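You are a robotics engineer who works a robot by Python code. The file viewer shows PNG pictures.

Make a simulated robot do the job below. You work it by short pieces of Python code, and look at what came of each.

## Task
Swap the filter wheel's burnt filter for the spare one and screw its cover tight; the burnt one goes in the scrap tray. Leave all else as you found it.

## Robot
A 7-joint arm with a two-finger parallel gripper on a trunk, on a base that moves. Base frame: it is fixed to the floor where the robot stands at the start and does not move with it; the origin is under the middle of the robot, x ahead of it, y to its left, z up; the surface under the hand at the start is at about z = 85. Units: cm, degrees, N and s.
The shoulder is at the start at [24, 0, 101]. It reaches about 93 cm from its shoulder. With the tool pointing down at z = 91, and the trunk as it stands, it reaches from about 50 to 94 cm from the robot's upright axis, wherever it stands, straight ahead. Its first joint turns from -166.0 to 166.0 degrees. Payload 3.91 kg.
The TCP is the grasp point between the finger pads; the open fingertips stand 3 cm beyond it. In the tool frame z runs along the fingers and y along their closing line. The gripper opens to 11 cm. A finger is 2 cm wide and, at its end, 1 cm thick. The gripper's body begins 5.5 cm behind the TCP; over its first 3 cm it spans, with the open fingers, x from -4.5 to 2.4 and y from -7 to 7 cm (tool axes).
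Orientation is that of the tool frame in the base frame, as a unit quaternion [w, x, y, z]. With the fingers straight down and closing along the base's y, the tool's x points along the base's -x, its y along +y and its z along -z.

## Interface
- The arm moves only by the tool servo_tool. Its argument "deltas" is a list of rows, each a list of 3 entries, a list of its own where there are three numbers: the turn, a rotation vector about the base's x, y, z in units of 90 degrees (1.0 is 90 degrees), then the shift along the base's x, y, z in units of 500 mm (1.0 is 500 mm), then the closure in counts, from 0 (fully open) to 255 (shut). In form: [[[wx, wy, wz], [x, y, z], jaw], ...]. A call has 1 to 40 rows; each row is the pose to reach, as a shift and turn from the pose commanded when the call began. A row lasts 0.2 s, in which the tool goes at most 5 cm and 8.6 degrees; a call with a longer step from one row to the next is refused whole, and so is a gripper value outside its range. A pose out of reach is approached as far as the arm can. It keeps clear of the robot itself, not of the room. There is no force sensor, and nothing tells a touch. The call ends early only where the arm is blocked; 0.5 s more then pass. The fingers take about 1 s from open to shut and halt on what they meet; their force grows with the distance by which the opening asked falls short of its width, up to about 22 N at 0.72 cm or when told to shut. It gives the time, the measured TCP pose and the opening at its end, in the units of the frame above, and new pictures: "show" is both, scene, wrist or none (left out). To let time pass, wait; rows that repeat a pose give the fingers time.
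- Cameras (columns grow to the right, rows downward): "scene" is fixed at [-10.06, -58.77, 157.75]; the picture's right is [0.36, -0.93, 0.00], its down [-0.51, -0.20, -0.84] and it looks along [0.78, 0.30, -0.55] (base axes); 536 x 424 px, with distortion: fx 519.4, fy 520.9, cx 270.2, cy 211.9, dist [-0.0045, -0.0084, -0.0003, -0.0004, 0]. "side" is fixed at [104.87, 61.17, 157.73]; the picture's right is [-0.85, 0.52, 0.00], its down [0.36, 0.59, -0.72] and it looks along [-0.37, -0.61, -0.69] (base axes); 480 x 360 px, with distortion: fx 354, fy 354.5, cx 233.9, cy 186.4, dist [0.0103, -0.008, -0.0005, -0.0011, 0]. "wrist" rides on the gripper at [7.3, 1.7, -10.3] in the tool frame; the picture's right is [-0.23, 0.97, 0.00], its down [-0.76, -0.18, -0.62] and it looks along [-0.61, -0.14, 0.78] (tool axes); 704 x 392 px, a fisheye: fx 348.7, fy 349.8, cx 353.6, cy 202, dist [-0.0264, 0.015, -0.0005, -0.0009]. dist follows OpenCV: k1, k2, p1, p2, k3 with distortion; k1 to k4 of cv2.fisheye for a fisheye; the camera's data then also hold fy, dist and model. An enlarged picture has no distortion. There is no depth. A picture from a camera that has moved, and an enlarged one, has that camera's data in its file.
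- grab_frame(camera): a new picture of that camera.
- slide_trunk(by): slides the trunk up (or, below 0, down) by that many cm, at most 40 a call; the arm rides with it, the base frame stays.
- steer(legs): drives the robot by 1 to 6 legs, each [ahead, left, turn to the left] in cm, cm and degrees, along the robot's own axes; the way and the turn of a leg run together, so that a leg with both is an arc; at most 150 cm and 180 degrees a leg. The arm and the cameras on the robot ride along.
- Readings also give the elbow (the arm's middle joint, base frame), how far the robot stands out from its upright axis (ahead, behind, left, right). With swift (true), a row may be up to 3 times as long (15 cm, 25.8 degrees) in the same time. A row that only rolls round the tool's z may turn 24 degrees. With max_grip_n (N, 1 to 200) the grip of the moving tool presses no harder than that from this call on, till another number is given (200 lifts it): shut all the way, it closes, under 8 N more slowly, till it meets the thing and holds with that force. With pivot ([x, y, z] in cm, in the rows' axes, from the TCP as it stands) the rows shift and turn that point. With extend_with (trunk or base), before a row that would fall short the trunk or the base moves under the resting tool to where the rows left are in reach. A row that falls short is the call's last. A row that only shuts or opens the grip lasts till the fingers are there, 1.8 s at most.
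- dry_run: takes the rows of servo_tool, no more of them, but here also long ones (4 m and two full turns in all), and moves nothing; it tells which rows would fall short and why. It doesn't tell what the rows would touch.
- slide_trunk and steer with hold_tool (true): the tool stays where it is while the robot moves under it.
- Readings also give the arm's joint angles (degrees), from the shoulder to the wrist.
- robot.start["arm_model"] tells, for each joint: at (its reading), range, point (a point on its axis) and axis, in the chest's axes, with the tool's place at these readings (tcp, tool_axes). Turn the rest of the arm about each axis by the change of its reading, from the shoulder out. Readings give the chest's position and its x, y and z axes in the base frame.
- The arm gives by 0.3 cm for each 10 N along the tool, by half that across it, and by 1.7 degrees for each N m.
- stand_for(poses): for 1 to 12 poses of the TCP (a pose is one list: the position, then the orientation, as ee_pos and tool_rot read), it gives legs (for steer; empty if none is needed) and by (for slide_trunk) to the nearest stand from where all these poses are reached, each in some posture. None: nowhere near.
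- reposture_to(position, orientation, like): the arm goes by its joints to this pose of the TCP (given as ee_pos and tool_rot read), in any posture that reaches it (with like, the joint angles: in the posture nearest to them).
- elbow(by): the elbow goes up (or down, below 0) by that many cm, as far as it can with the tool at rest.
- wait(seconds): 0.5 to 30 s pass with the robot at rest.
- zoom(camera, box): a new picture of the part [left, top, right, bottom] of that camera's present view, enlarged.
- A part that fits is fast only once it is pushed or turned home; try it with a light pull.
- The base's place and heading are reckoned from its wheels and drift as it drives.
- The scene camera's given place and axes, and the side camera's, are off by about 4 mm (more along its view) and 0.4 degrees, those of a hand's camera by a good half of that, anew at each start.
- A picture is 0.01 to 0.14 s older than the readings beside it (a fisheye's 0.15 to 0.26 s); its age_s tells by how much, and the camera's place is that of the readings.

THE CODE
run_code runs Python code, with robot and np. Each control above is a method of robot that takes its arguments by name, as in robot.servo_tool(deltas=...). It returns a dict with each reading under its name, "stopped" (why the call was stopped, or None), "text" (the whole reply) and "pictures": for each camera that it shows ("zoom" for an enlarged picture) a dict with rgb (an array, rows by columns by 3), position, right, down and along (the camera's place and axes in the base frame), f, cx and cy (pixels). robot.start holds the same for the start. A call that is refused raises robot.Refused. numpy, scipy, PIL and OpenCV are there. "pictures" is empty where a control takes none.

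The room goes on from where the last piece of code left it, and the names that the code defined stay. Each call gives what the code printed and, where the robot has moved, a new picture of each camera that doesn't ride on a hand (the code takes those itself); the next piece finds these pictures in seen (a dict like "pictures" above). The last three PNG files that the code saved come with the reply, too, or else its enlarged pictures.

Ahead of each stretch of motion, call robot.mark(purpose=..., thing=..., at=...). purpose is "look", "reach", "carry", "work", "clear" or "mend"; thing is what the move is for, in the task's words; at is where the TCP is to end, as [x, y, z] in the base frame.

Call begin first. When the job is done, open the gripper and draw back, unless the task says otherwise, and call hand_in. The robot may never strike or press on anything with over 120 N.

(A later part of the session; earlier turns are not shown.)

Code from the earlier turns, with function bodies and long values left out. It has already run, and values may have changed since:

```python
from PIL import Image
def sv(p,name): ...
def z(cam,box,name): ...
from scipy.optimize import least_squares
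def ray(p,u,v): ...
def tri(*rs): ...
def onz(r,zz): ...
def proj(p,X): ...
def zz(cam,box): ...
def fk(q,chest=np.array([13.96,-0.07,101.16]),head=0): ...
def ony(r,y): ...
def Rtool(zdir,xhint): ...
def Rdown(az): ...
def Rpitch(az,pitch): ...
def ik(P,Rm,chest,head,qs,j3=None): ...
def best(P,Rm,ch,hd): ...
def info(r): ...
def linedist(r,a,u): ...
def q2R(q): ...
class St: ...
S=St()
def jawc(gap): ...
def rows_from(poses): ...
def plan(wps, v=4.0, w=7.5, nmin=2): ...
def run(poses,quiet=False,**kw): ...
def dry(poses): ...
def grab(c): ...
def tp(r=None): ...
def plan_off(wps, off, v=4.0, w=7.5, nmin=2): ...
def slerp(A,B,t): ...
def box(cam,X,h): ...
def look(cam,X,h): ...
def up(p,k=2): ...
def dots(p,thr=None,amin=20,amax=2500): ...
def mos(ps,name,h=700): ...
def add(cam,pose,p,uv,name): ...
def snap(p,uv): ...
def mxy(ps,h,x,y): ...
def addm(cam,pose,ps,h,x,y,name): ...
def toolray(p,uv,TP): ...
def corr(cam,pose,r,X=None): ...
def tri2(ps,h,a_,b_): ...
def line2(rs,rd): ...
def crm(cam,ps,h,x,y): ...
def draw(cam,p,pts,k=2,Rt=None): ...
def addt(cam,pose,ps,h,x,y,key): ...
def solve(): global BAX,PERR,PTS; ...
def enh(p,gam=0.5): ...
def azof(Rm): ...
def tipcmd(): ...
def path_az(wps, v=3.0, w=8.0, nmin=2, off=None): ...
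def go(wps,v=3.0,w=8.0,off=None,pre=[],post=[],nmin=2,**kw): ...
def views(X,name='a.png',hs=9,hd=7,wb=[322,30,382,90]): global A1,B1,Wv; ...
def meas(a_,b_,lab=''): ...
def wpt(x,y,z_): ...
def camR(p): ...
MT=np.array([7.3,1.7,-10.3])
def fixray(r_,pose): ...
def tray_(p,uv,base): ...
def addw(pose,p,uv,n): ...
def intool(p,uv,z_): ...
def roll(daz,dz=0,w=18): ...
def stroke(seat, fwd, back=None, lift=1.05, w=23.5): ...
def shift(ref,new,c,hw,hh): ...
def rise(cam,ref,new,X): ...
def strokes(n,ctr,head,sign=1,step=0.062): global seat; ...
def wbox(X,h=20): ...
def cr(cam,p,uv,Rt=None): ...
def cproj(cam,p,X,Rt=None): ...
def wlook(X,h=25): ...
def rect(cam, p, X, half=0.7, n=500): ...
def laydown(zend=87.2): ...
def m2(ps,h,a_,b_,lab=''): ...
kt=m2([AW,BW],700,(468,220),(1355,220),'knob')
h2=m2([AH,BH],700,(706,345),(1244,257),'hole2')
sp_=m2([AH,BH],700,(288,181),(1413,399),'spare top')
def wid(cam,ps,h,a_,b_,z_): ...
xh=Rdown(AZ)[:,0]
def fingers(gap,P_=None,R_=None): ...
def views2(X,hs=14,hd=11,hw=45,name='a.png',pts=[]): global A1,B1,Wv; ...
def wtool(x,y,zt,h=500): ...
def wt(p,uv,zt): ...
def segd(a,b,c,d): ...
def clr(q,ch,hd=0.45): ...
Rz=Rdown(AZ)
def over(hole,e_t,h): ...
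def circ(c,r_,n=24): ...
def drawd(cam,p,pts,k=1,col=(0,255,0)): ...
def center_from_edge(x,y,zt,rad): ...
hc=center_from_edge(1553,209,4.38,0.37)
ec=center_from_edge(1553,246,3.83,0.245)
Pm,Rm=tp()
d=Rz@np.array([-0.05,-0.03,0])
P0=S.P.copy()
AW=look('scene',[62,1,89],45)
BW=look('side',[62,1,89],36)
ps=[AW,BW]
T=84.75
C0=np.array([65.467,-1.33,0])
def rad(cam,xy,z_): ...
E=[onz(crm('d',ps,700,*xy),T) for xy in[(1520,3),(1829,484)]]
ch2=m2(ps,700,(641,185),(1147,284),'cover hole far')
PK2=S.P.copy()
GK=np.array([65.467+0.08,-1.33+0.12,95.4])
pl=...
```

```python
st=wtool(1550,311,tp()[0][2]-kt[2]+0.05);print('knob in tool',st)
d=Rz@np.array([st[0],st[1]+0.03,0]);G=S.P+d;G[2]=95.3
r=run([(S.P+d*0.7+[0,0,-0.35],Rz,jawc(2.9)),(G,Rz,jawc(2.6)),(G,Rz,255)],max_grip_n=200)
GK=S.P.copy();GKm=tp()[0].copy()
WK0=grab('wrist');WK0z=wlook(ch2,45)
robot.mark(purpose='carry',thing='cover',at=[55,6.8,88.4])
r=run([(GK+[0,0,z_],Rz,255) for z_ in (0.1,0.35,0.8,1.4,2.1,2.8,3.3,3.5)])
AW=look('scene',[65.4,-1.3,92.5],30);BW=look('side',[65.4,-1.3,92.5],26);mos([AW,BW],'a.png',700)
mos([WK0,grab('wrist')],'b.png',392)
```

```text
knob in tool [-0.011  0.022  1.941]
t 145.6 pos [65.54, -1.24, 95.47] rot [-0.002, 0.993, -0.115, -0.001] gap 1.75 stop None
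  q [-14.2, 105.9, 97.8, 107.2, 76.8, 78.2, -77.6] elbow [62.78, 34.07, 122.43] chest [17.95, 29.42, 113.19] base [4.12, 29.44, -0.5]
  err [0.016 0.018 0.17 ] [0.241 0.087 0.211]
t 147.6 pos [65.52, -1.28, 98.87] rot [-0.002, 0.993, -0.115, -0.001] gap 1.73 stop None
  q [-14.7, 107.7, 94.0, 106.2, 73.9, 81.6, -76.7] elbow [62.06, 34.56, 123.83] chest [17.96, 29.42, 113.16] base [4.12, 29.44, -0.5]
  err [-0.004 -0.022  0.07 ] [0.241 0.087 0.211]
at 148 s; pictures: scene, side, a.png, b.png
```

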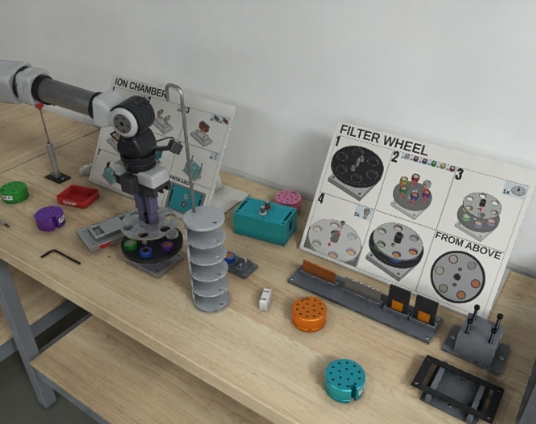

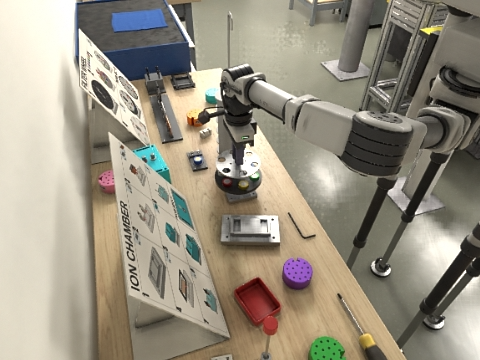

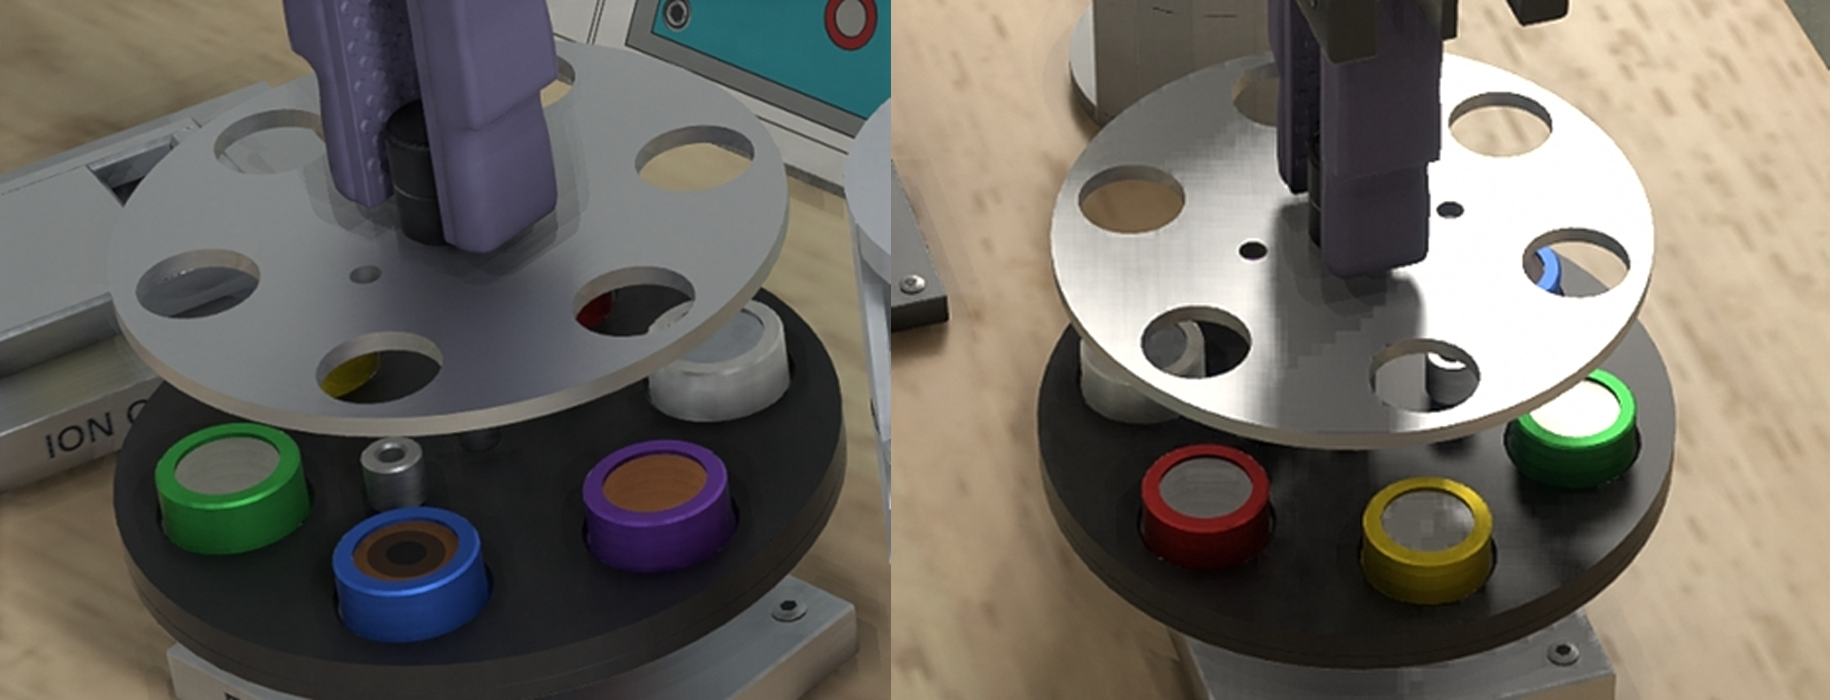

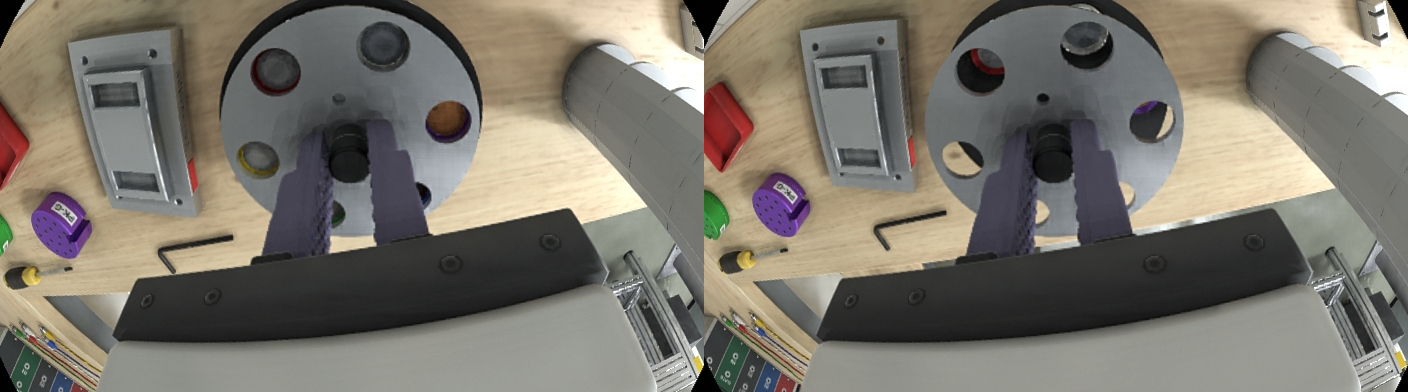

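```python
CR=np.array([55.3,6.95,88.42])
pl=plan([([58.5,4.5,98.6],Rz,255),(CR+[0,0,7.2],Rz,255),(CR+[0,0,1.0],Rz,255)],v=3.0)
pl+=[(CR+[0,0,z_],Rz,255) for z_ in (0.5,0.15,0,0)]
r=run(pl)
AW=look('scene',[55.3,7,86],32);BW=look('side',[55.3,7,86],28);mos([AW,BW],'a.png',500)
AF=look('scene',[65.4,-1.3,91],27);BF=look('side',[65.4,-1.3,91],24);mos([AF,BF],'b.png',700)
```

```text
t 150.2 pos [55.36, 7.04, 88.86] rot [-0.002, 0.993, -0.116, -0.001] gap 1.73 stop None
  q [-25.2, 100.6, 101.8, 132.3, 89.8, 74.3, -93.0] elbow [61.57, 40.97, 118.99] chest [17.89, 29.38, 113.16] base [4.12, 29.44, -0.5]
  err [0.06 0.09 0.44] [0.241 0.087 0.097]
at 150 s; pictures: scene, side, a.png, b.png
```

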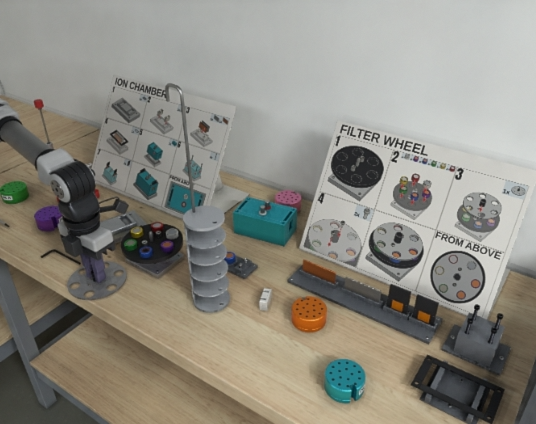

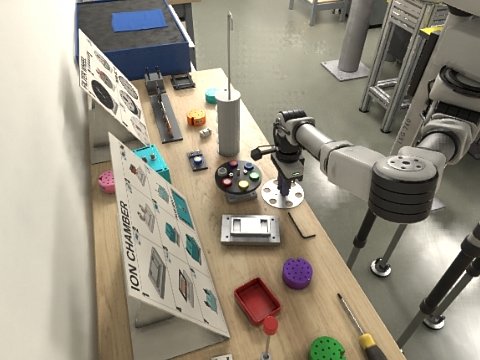

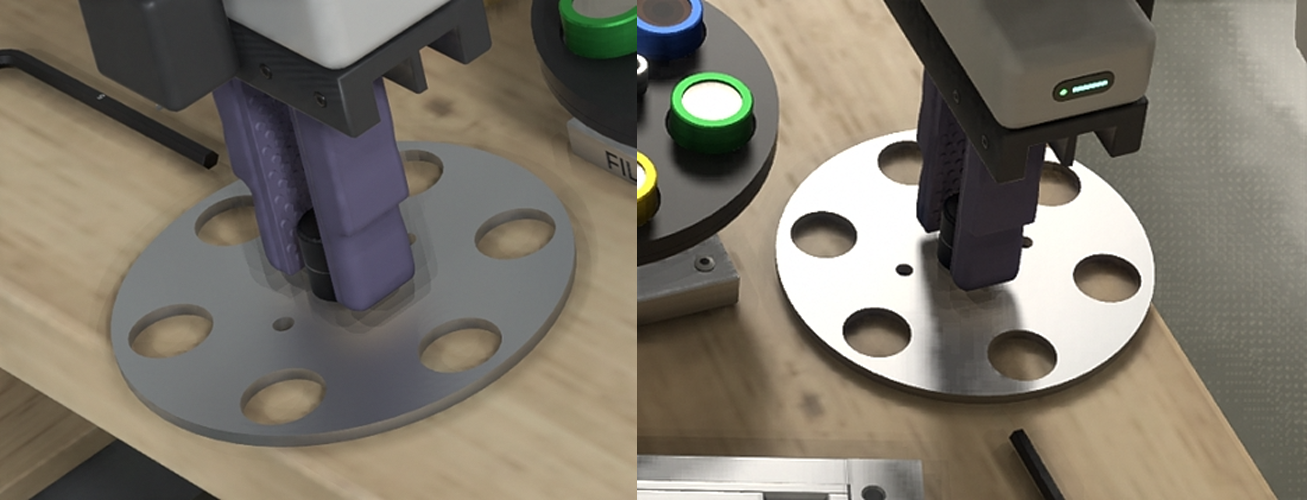

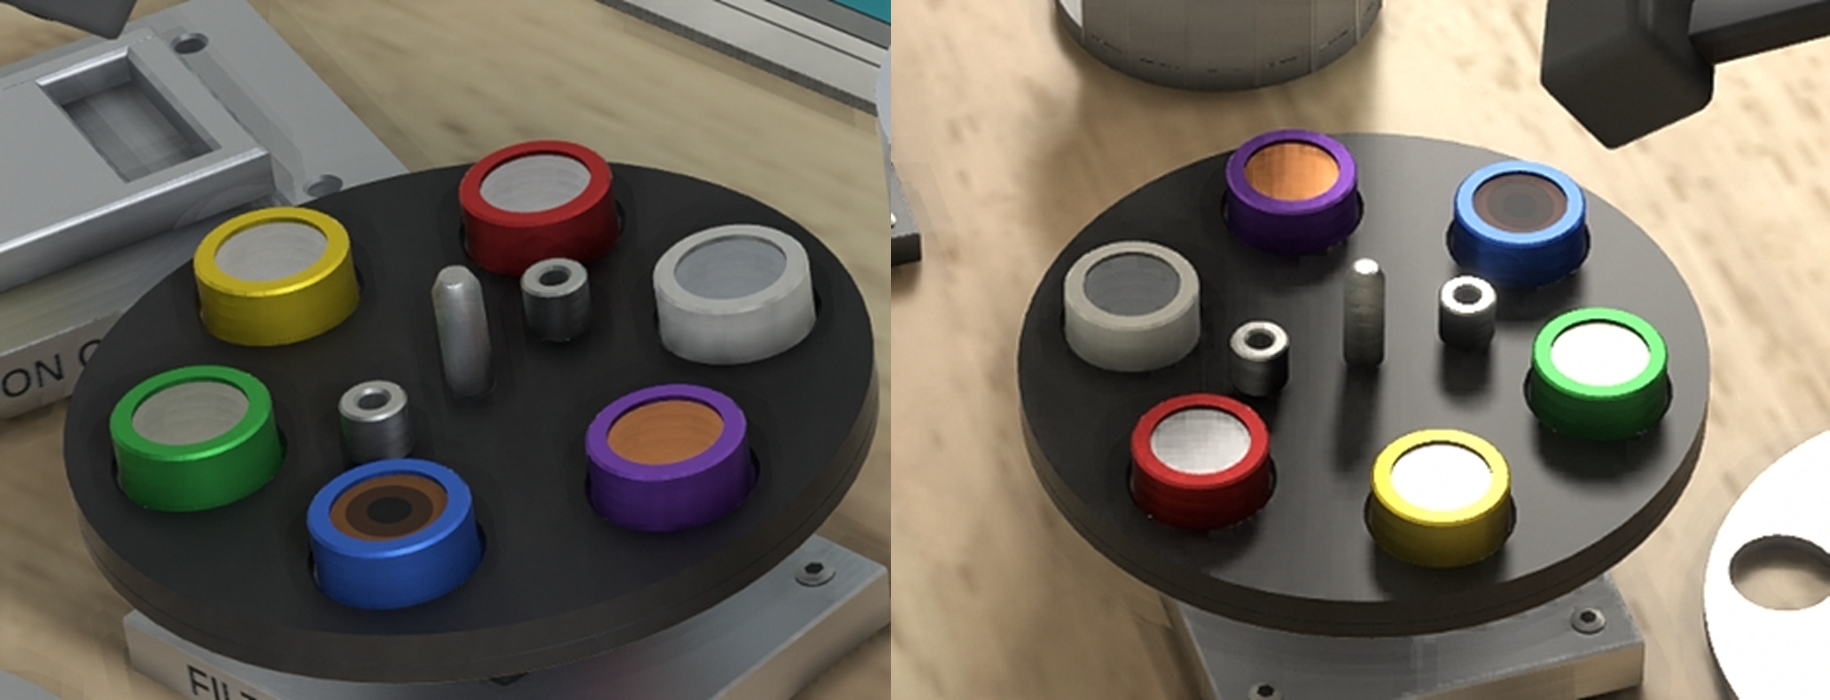

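```python
m2([AW,BW],500,(283,324),(1026,242),'cover near hole');m2([AW,BW],500,(283,395),(1051,183),'cover window')
ps=[AF,BF]
fb=m2(ps,700,(390,508),(1520,200),'blue top');fg=m2(ps,700,(191,410),(1599,349),'green');fp=m2(ps,700,(666,429),(1292,168),'purple')
pin=m2(ps,700,(453,273),(1366,266),'pin top');po1=m2(ps,700,(373,400),(1468,295),'post near');po2=m2(ps,700,(555,276),(1259,340),'post far')
print(wid('d',ps,700,(1454,207),(1586,207),fb[2]),'pocket',wid('d',ps,700,(1447,240),(1591,240),90.55))
print('disc z',[ (z_,np.linalg.norm((onz(crm('s',ps,700,385,606),z_)-fb)[:2])) for z_ in (90.3,90.5,90.7)])
AT=look('scene',[80.4,30.8,86],20);BT=look('side',[80.4,30.8,86],30);mos([AT,BT],'a.png',500)
```

```text
cover near hole [53.301  7.36  85.291] [0.03, 0.03]
cover window [50.928  5.59  85.312] [0.06, 0.06]
blue top [61.013 -2.668 91.475] [0.01, 0.01]
green [62.119  1.808 91.52 ] [0.01, 0.01]
purple [64.37  -5.797 91.519] [0.0, 0.0]
pin top [65.444 -1.3   92.823] [0.0, 0.0]
post near [63.413 -0.829 91.496] [0.0, 0.0]
post far [67.518 -1.813 91.504] [0.0, 0.0]
2.594008440530927 pocket 2.849275684549474
disc z [(90.3, np.float64(1.056136148433487)), (90.5, np.float64(1.3105341835461684)), (90.7, np.float64(1.5688997034684455))]
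at 150 s; pictures: a.png
```

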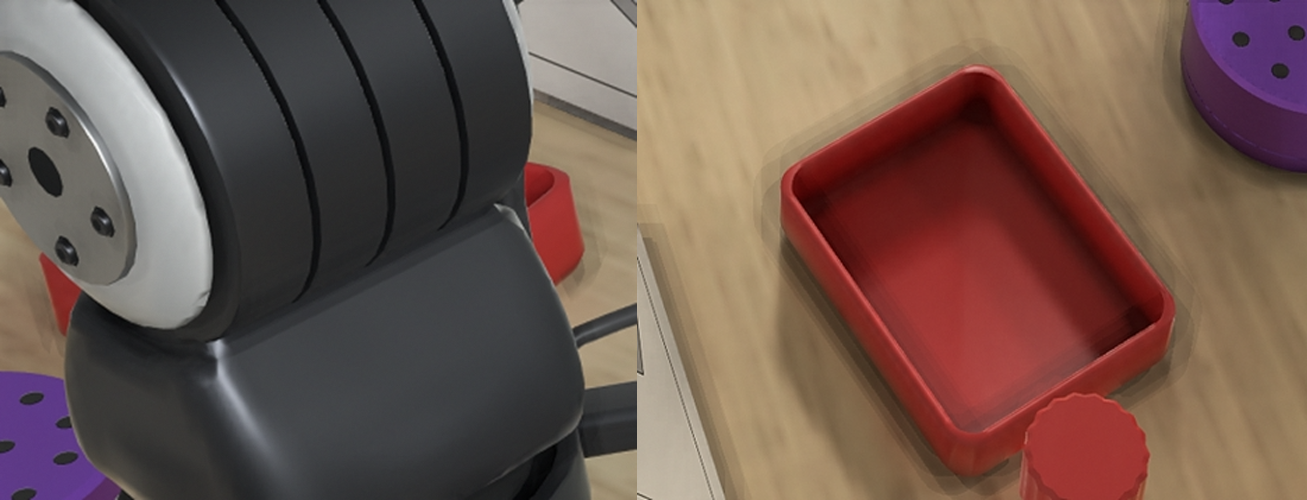

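```python
tc_=[onz(crm('d',[AT,BT],500,*xy),86.9) for xy in[(778,178),(982,58),(1180,305),(958,447)]];TR=np.mean(tc_,0);print(tc_,TR)
robot.mark(purpose='clear',thing='cover',at=list(map(float,CR+[0,0,3])))
r=run([(CR+[0,0,0.15],Rz,255),(CR+[0,0,0.15],Rz,jawc(3.0))]);CR=S.P.copy()
GB=fb-0.1*xh+np.array([0.06,0.08,0]);GB[2]=93.65
robot.mark(purpose='reach',thing='burnt filter',at=list(map(float,GB)))
pl=plan([(CR+[0,0,3.5],Rz,jawc(3.3)),([57.2,3.5,96.3],Rz,jawc(3.5)),(GB+[-0.4,0.6,2.9],Rz,jawc(3.5)),(GB+[0,0,1.1],Rz,jawc(3.5))],v=2.8)
r=run(pl+[pl[-1]])
views2(fb,pts=fingers(3.5)+[fb],hw=60,hs=16,hd=13)
```

```text
[array([84.01 , 26.847, 86.9  ]), array([77.365, 26.657, 86.9  ]), array([77.068, 35.267, 86.9  ]), array([84.005, 35.425, 86.9  ])] [80.612 31.049 86.9  ]
t 151.1 pos [55.41, 6.85, 88.48] rot [-0.002, 0.993, -0.116, -0.001] gap 3.03 stop None
  q [-25.1, 100.5, 102.0, 132.3, 90.0, 74.2, -93.1] elbow [61.65, 41.11, 118.71] chest [17.94, 29.35, 113.12] base [4.13, 29.44, -0.5]
  err [ 0.11 -0.1  -0.09] [0.241 0.087 0.097]
t 153.5 pos [60.96, -2.54, 94.86] rot [-0.001, 0.993, -0.115, 0.0] gap 3.46 stop None
  q [-12.3, 103.4, 95.7, 112.7, 79.7, 79.8, -85.9] elbow [63.31, 32.97, 121.25] chest [17.93, 29.35, 113.14] base [4.12, 29.44, -0.5]
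  err [-0.016  0.025  0.11 ] [ 0.114 -0.013  0.211]
at 154 s; pictures: scene, side, a.png
```

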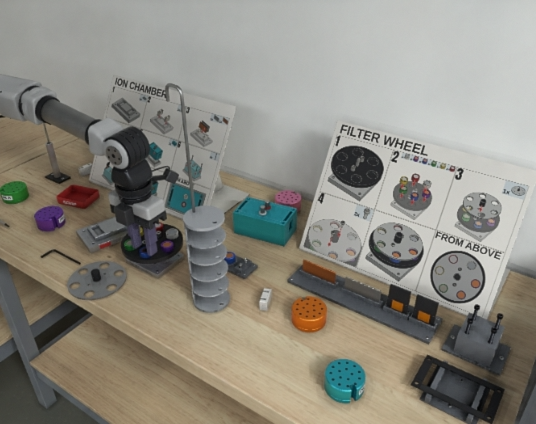

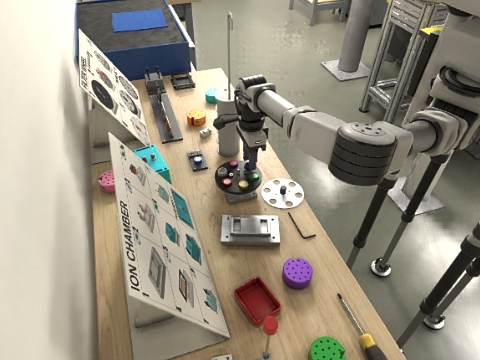

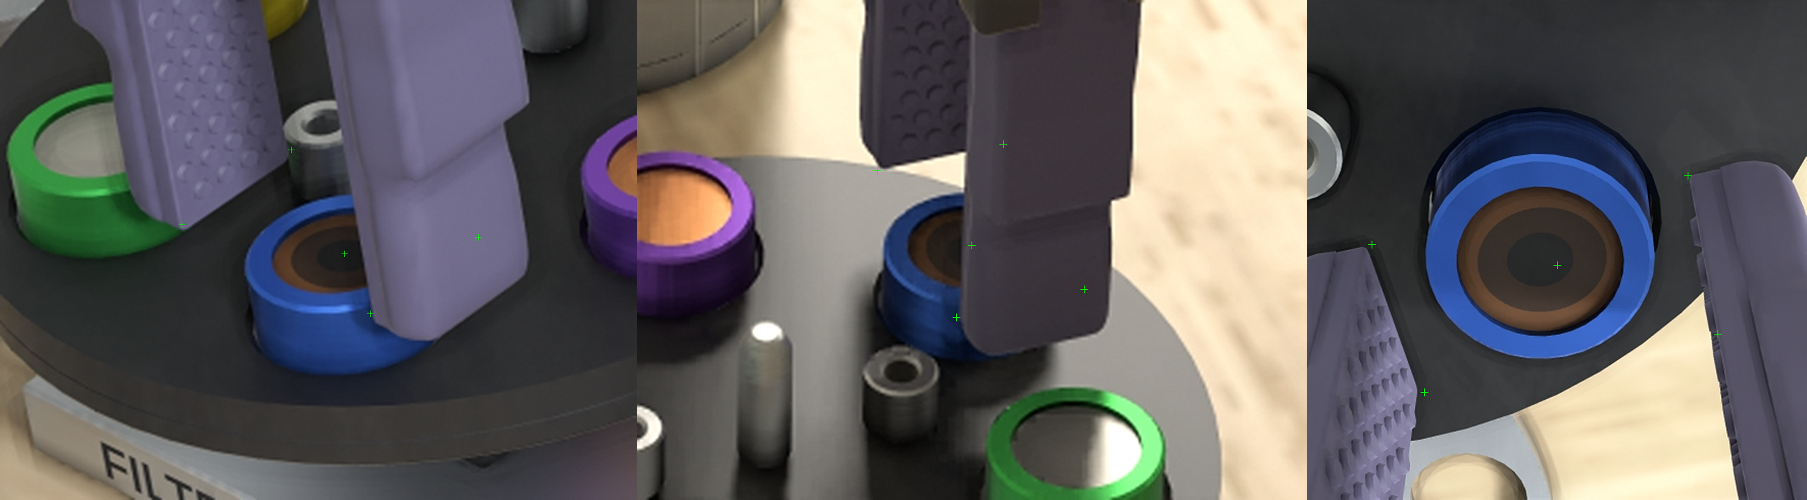

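```python
st=wtool(1540,260,tp()[0][2]-91.5);print('filter in tool',st)
d=Rz@np.array([st[0]-0.1,st[1]+0.03,0]);G=S.P+d;G[2]=93.65
r=run([(S.P+d*0.7+[0,0,-0.35],Rz,jawc(3.4)),(G+[0,0,0.25],Rz,jawc(3.3)),(G,Rz,jawc(3.2)),(G,Rz,255)],max_grip_n=12)
GB=S.P.copy();WB0=zz('wrist',[290,70,410,190]);WB0['TP']=tp()
robot.mark(purpose='carry',thing='burnt filter',at=[80.6,31,89.1])
r=run([(GB+[0,0,z_],Rz,255) for z_ in (0.15,0.5,1.1,1.9,2.6,3.0)])
WB1=zz('wrist',[290,70,410,190])
A1=look('scene',fb+[0,0,0.5],18);B1=look('side',fb+[0,0,0.5],15);mos([A1,B1],'a.png',500);mos([WB0,WB1],'b.png',600)
```

```text
filter in tool [ 0.195 -0.052  3.36 ]
t 155.3 pos [60.99, -2.63, 93.85] rot [-0.001, 0.993, -0.115, 0.0] gap 2.51 stop None
  q [-12.1, 102.7, 96.8, 112.4, 80.7, 79.1, -85.9] elbow [63.25, 33.16, 120.61] chest [17.93, 29.35, 113.14] base [4.12, 29.44, -0.5]
  err [-0.083 -0.065  0.2  ] [ 0.114 -0.013  0.211]
t 156.9 pos [60.97, -2.52, 96.6] rot [-0.001, 0.993, -0.115, 0.0] gap 2.51 stop None
  q [-12.6, 104.7, 93.8, 112.1, 77.6, 81.1, -85.2] elbow [62.8, 32.85, 122.17] chest [17.93, 29.35, 113.14] base [4.12, 29.44, -0.5]
  err [-0.103  0.045 -0.05 ] [ 0.114 -0.013  0.211]
at 157 s; pictures: scene, side, a.png, b.png
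```

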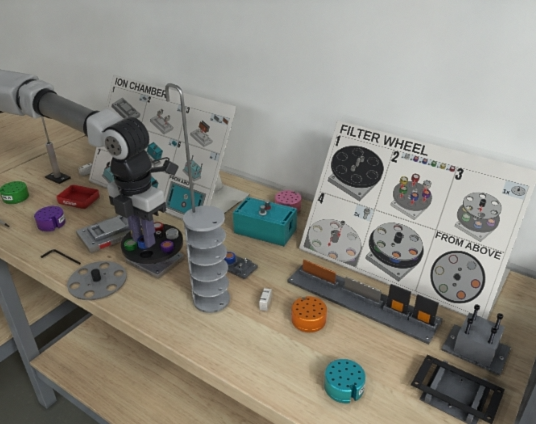

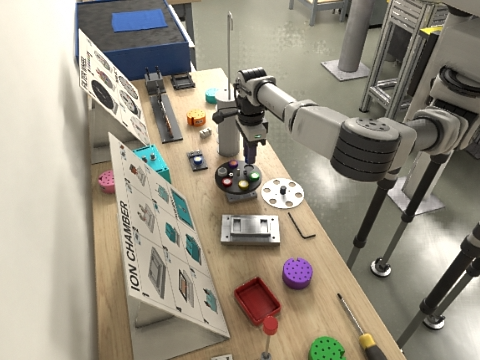

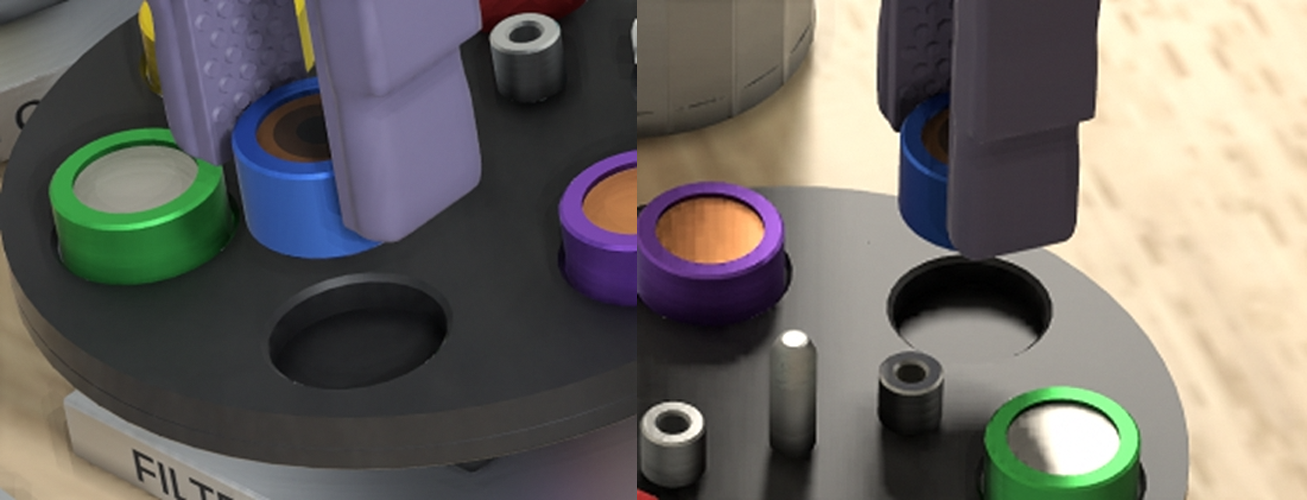

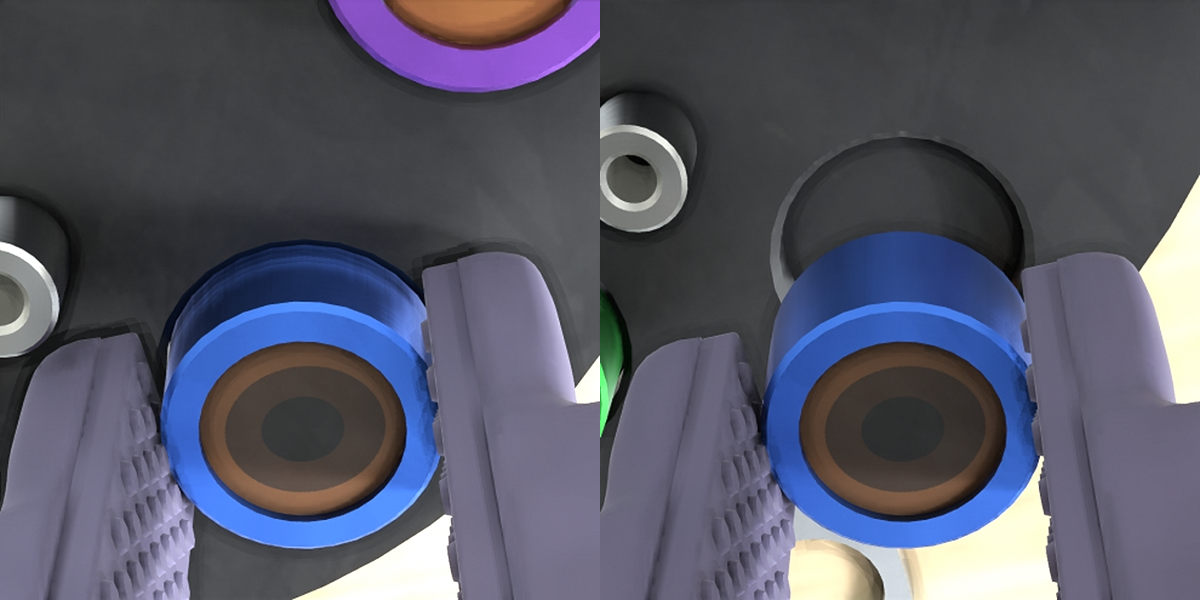

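```python
pocket=m2([A1,B1],500,(359,330),(970,308),'pocket')
PT_=np.array([80.5,31.05,88.88])
pl=plan([([62.5,1.5,98.3],Rz,255),([77,25,97],Rz,255),(PT_+[-0.1,-0.2,3.4],Rz,255),(PT_+[0,0,0.8],Rz,255)],v=4)
pl+=[(PT_+[0,0,z_],Rz,255) for z_ in (0.3,0,0)]
r=run(pl)
AT=look('scene',[80.4,30.8,87],20);BT=look('side',[80.4,30.8,87],30);mos([AT,BT,zz('wrist',[250,30,450,230])],'a.png',500)
```

```text
pocket [61.051 -2.626 90.483] [0.02, 0.02]
t 160.1 pos [80.32, 31.03, 89.07] rot [-0.001, 0.993, -0.115, 0.0] gap 2.51 stop None
  q [-50.6, 94.8, 99.5, 98.0, 86.5, 80.0, -33.7] elbow [53.41, 54.6, 115.67] chest [18.06, 29.39, 113.29] base [4.12, 29.44, -0.5]
  err [-0.18 -0.02  0.19] [ 0.114 -0.013  0.211]
at 160 s; pictures: scene, side, a.png
```

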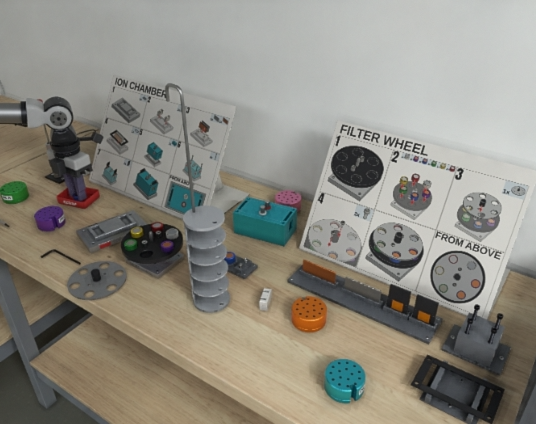

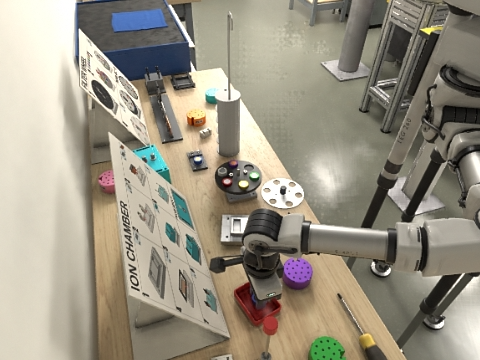

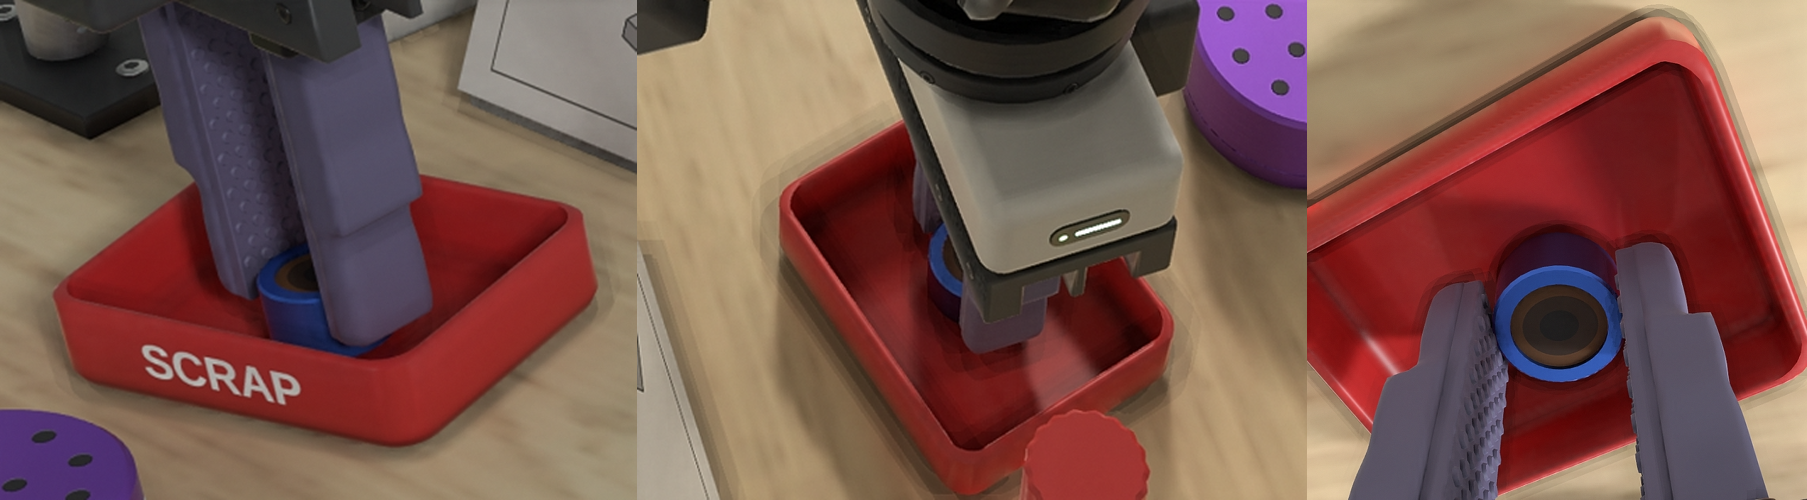

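```python
robot.mark(purpose='clear',thing='burnt filter',at=list(map(float,PT_+[0,0,4])))
r=run([(PT_,Rz,jawc(3.4))])
GS=sp_-0.1*xh+np.array([0.0,0.06,0]);GS[2]=89.45
robot.mark(purpose='reach',thing='spare filter',at=list(map(float,GS)))
pl=plan([(PT_+[-0.1,-0.1,3.5],Rz,jawc(3.4)),([77,20,96.5],Rz,jawc(3.5)),([72.8,-5,97.5],Rz,jawc(3.5)),(GS+[0.3,1.0,4.2],Rz,jawc(3.5)),(GS+[0,0,1.15],Rz,jawc(3.5))],v=4)
r=run(pl+[pl[-1]])
views2(sp_,pts=fingers(3.5)+[sp_],hw=60,hs=16,hd=13)
```

```text
t 160.9 pos [80.36, 30.96, 88.98] rot [-0.001, 0.993, -0.116, -0.001] gap 3.38 stop None
  q [-50.6, 94.6, 99.7, 98.0, 86.7, 79.8, -33.8] elbow [53.75, 54.72, 115.51] chest [18.05, 29.4, 113.25] base [4.13, 29.44, -0.5]
  err [-0.14 -0.09  0.1 ] [0.127 0.1   0.097]
t 164.9 pos [70.12, -17.32, 90.71] rot [-0.001, 0.993, -0.117, 0.0] gap 3.52 stop None
  q [13.0, 95.3, 100.3, 70.3, 81.7, 82.2, -69.4] elbow [62.32, 17.48, 115.61] chest [18.01, 29.44, 112.86] base [4.12, 29.44, -0.5]
  err [-0.104 -0.021  0.11 ] [ 0.114 -0.013 -0.017]
at 165 s; pictures: scene, side, a.png
```

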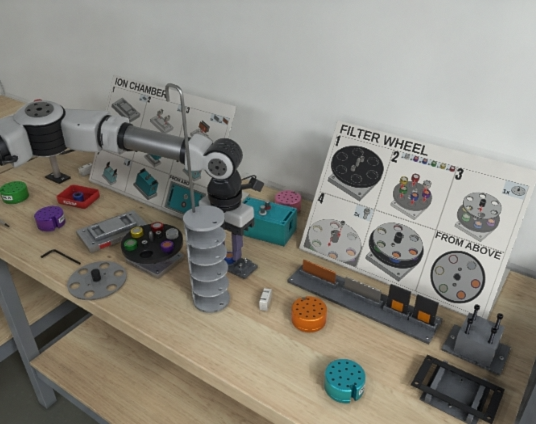

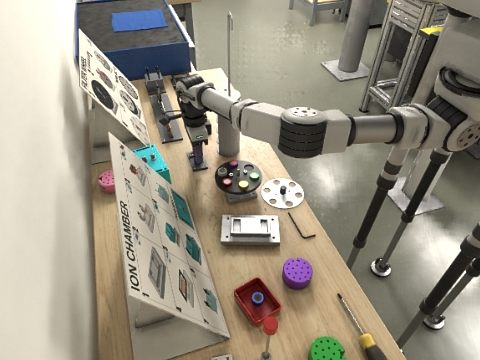

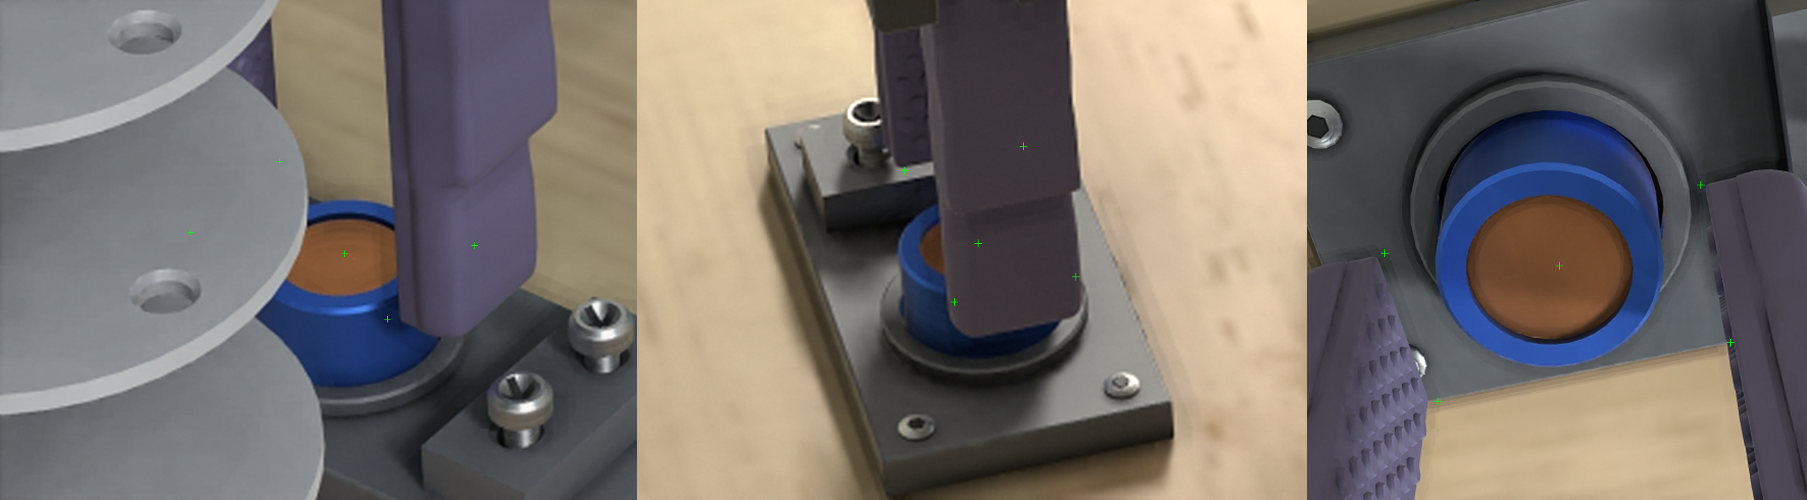

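```python
st=wtool(1550,269,tp()[0][2]-sp_[2]);print('filter in tool',st)
d=Rz@np.array([st[0]-0.1,st[1]+0.03,0]);G=S.P+d;G[2]=89.47
r=run([(S.P+d*0.7+[0,0,-0.35],Rz,jawc(3.4)),(G+[0,0,0.25],Rz,jawc(3.3)),(G,Rz,jawc(3.2)),(G,Rz,255)],max_grip_n=12)
GS=S.P.copy();WS0=zz('wrist',[290,70,410,190])
if 2.3<r['finger_gap']<2.7:
    robot.mark(purpose='carry',thing='spare filter',at=list(map(float,GB)))
    pl=[(GS+[0,0,z_],Rz,255) for z_ in (0.15,0.5,1.2)];S_P=S.P.copy();S.P=GS+[0,0,1.2]
    pl+=plan([(GS+[-0.1,0.8,5.0],Rz,255),([68.8,-9.5,98],Rz,255),([64.5,-3.6,98],Rz,255),(GB+[0.4,-0.1,3.2],Rz,255),(GB+[0,0,1.05],Rz,255)],v=3.2);S.P=S_P
    r=run(pl+[pl[-1]])
    WS1=zz('wrist',[290,70,410,190]);mos([WS0,WS1],'b.png',600)
    views2(pocket+[0,0,0.6],hw=60,hs=14,hd=12)
```

```text
filter in tool [ 0.186 -0.089  3.388]
t 166.7 pos [70.32, -17.29, 89.55] rot [-0.001, 0.993, -0.117, 0.0] gap 2.5 stop None
  q [13.0, 94.4, 100.9, 70.2, 82.3, 81.4, -69.3] elbow [62.44, 17.64, 115.06] chest [18.01, 29.43, 112.86] base [4.12, 29.44, -0.5]
  err [-0.001 -0.029  0.08 ] [ 0.114 -0.013 -0.017]
t 169.7 pos [61.28, -2.46, 94.82] rot [-0.001, 0.993, -0.117, 0.0] gap 2.5 stop None
  q [-12.5, 102.2, 94.8, 112.3, 80.5, 81.3, -85.6] elbow [63.37, 33.28, 120.48] chest [18.04, 29.36, 112.97] base [4.12, 29.44, -0.5]
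  err [0.207 0.105 0.12 ] [ 0.114 -0.013 -0.017]
at 170 s; pictures: scene, side, b.png, a.png
```

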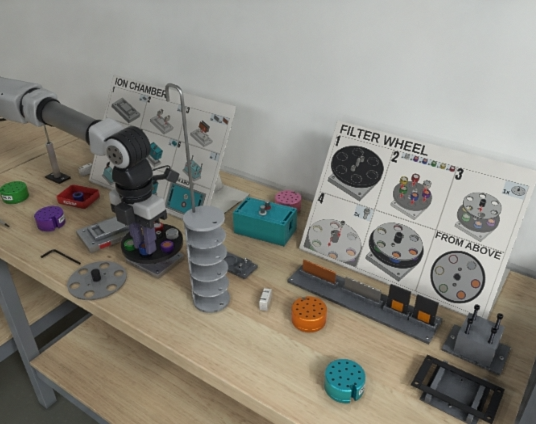

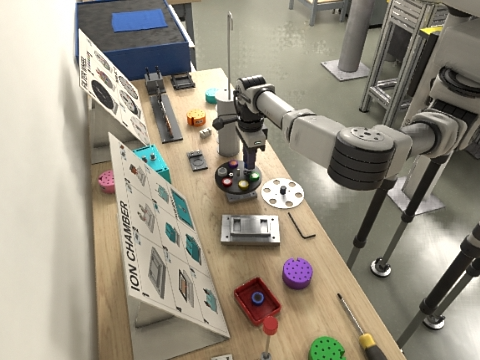

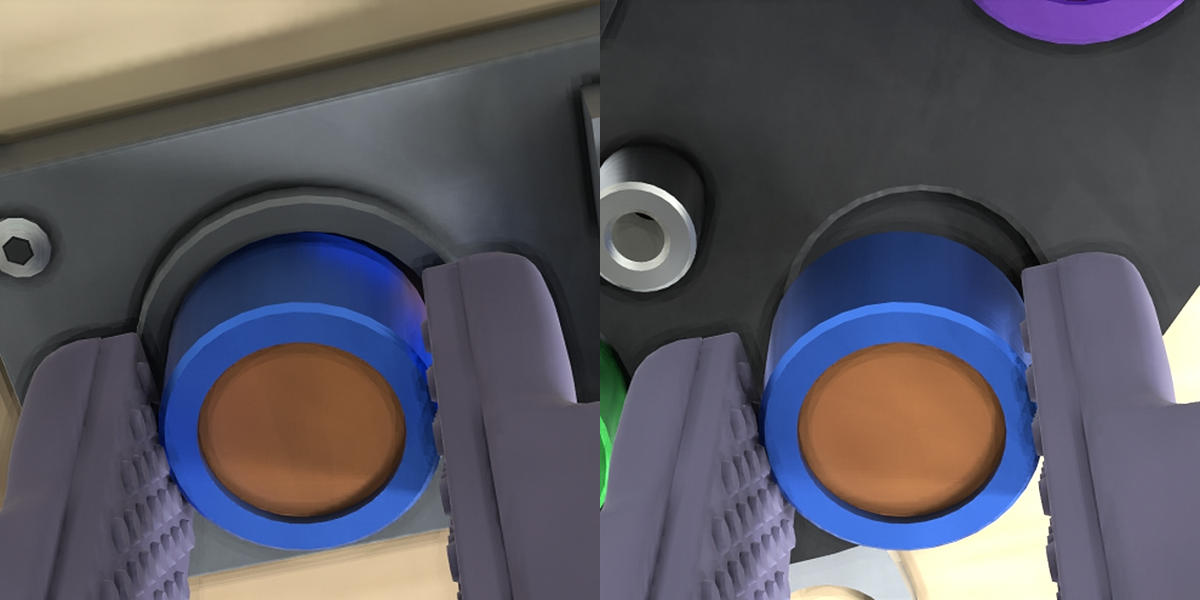

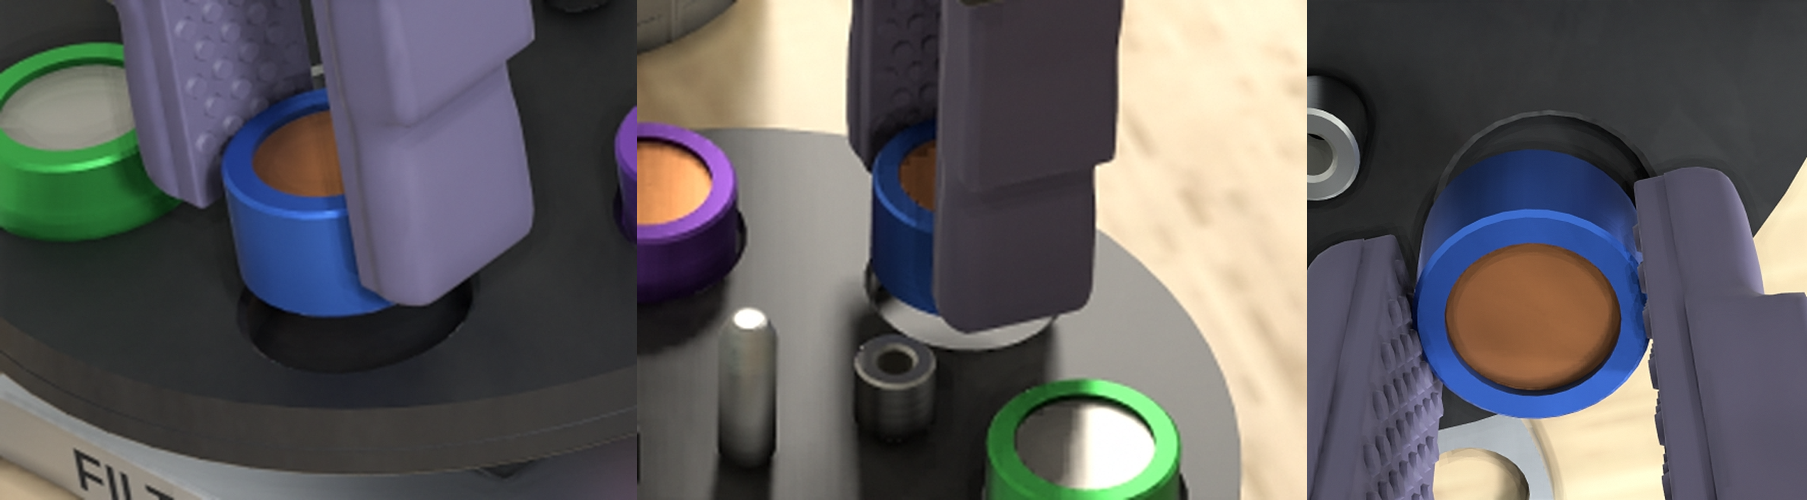

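```python
k=704/600
a_=wt(WB0,(2*k,302*k),2.28);b_=wt(WS1,(38*k,237*k),3.33);print(a_,b_,b_-a_)
pts=np.array([wtool(x,y,3.33+1.02) for x,y in[(1436,185),(1467,135),(1545,111),(1615,131),(1654,175)]])
s_=least_squares(lambda x:np.linalg.norm(pts[:,:2]-x[:2],axis=1)-x[2],[0,0,1.4]);print(s_.x,s_.fun)
print('filter',wtool(1533,316,2.28))
```

```text
[ 1.866 -2.225  2.28 ] [ 1.938 -2.02   3.33 ] [0.072 0.205 1.05 ]
[0.079 0.137 1.381] [-0.014  0.027 -0.014 -0.005  0.007]
filter [ 0.052 -0.017  2.28 ]
at 170 s; pictures: none, as the robot has not moved
```

```python
d=Rz@np.array([0.04,0.165,0]);P0=S.P.copy()
r=run([(P0+d*k_+[0,0,-z_],Rz,255) for k_,z_ in ((0.7,0.05),(1,0.2),(1,0.4),(1,0.65),(1,0.9),(1,1.07),(1,1.07))])
WS1=zz('wrist',[290,70,410,190]);mos([WB0,WS1],'b.png',600)
views2(pocket+[0,0,0.6],hw=60,hs=14,hd=12)
```

```text
t 171.2 pos [61.17, -2.67, 94.01] rot [-0.001, 0.993, -0.117, 0.001] gap 2.5 stop None
  q [-11.9, 101.7, 95.7, 112.2, 81.4, 80.7, -86.1] elbow [63.36, 32.86, 120.04] chest [18.0, 29.41, 112.99] base [4.12, 29.45, -0.5]
  err [0.096 0.065 0.38 ] [ 0.1   -0.127 -0.017]
at 171 s; pictures: scene, side, b.png, a.png
```

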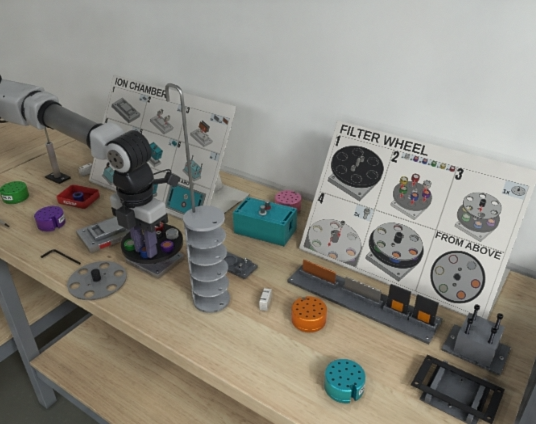

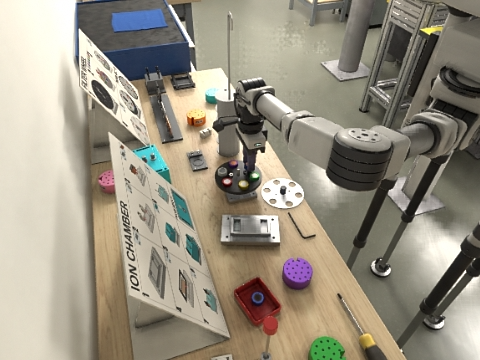

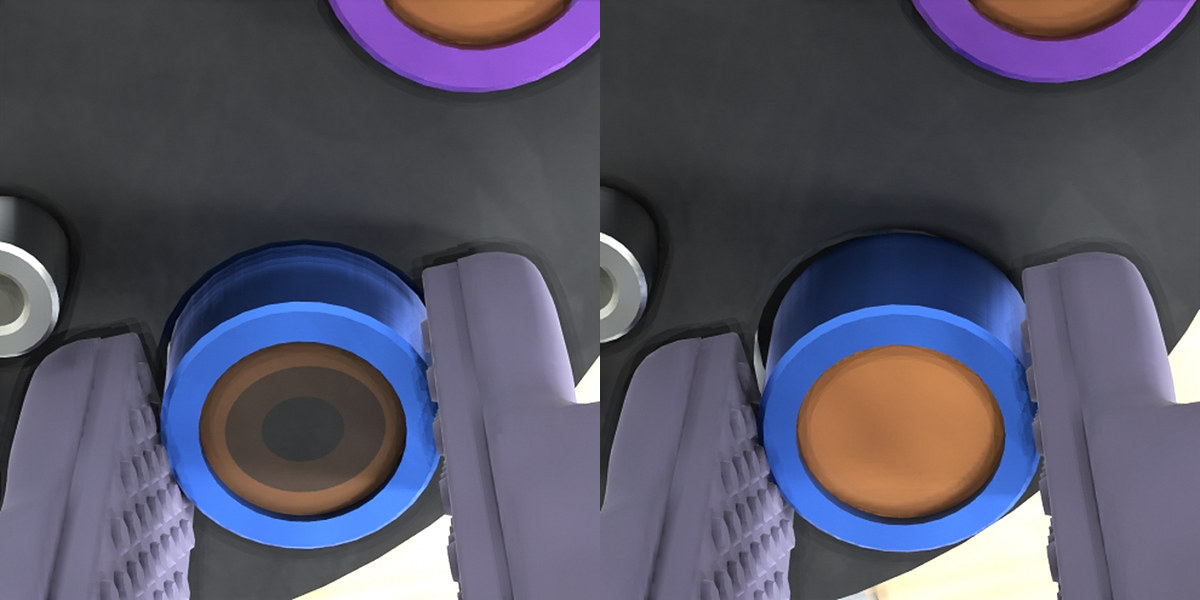

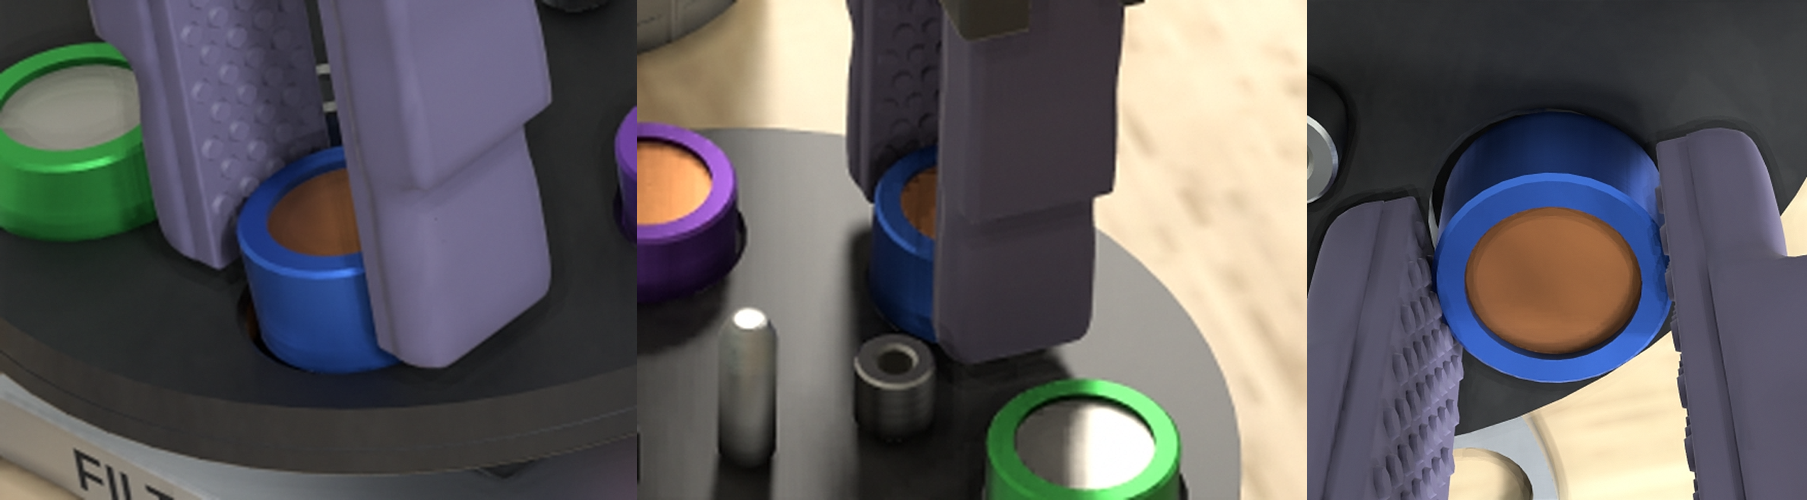

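```python
def fit_circle3(obs,x0,rad):
    def f(c): return [np.linalg.norm((onz(r_,c[2])-c)[:2])-rad for r_ in obs]
    s_=least_squares(f,x0);return s_.x,s_.fun
ps=[A1,B1,Wv]
obs=[crm('s',ps,500,*xy) for xy in[(237,228),(258,183),(330,148),(262,266),(330,278)]]+[crm('d',ps,500,*xy) for xy in[(874,207),(890,172),(930,147),(895,244),(930,259)]]
print(fit_circle3(obs,[61,-2.7,91.8],1.27))
print('purple/post shift',wt(WS1,(452*k,82*k),2.6)-wt(WB0,(481*k,91*k),2.28),wt(WS1,(47*k,292*k),2.6)-wt(WB0,(59*k,302*k),2.28))
```

```text
(array([61.052, -2.676, 91.826]), array([ 0.012,  0.024,  0.043,  0.06 ,  0.04 ,  0.033,  0.   ,  0.05 ,  0.049, -0.003]))
purple/post shift [ 0.007 -0.209  0.32 ] [-0.027 -0.161  0.32 ]
at 171 s; pictures: none, as the robot has not moved
```

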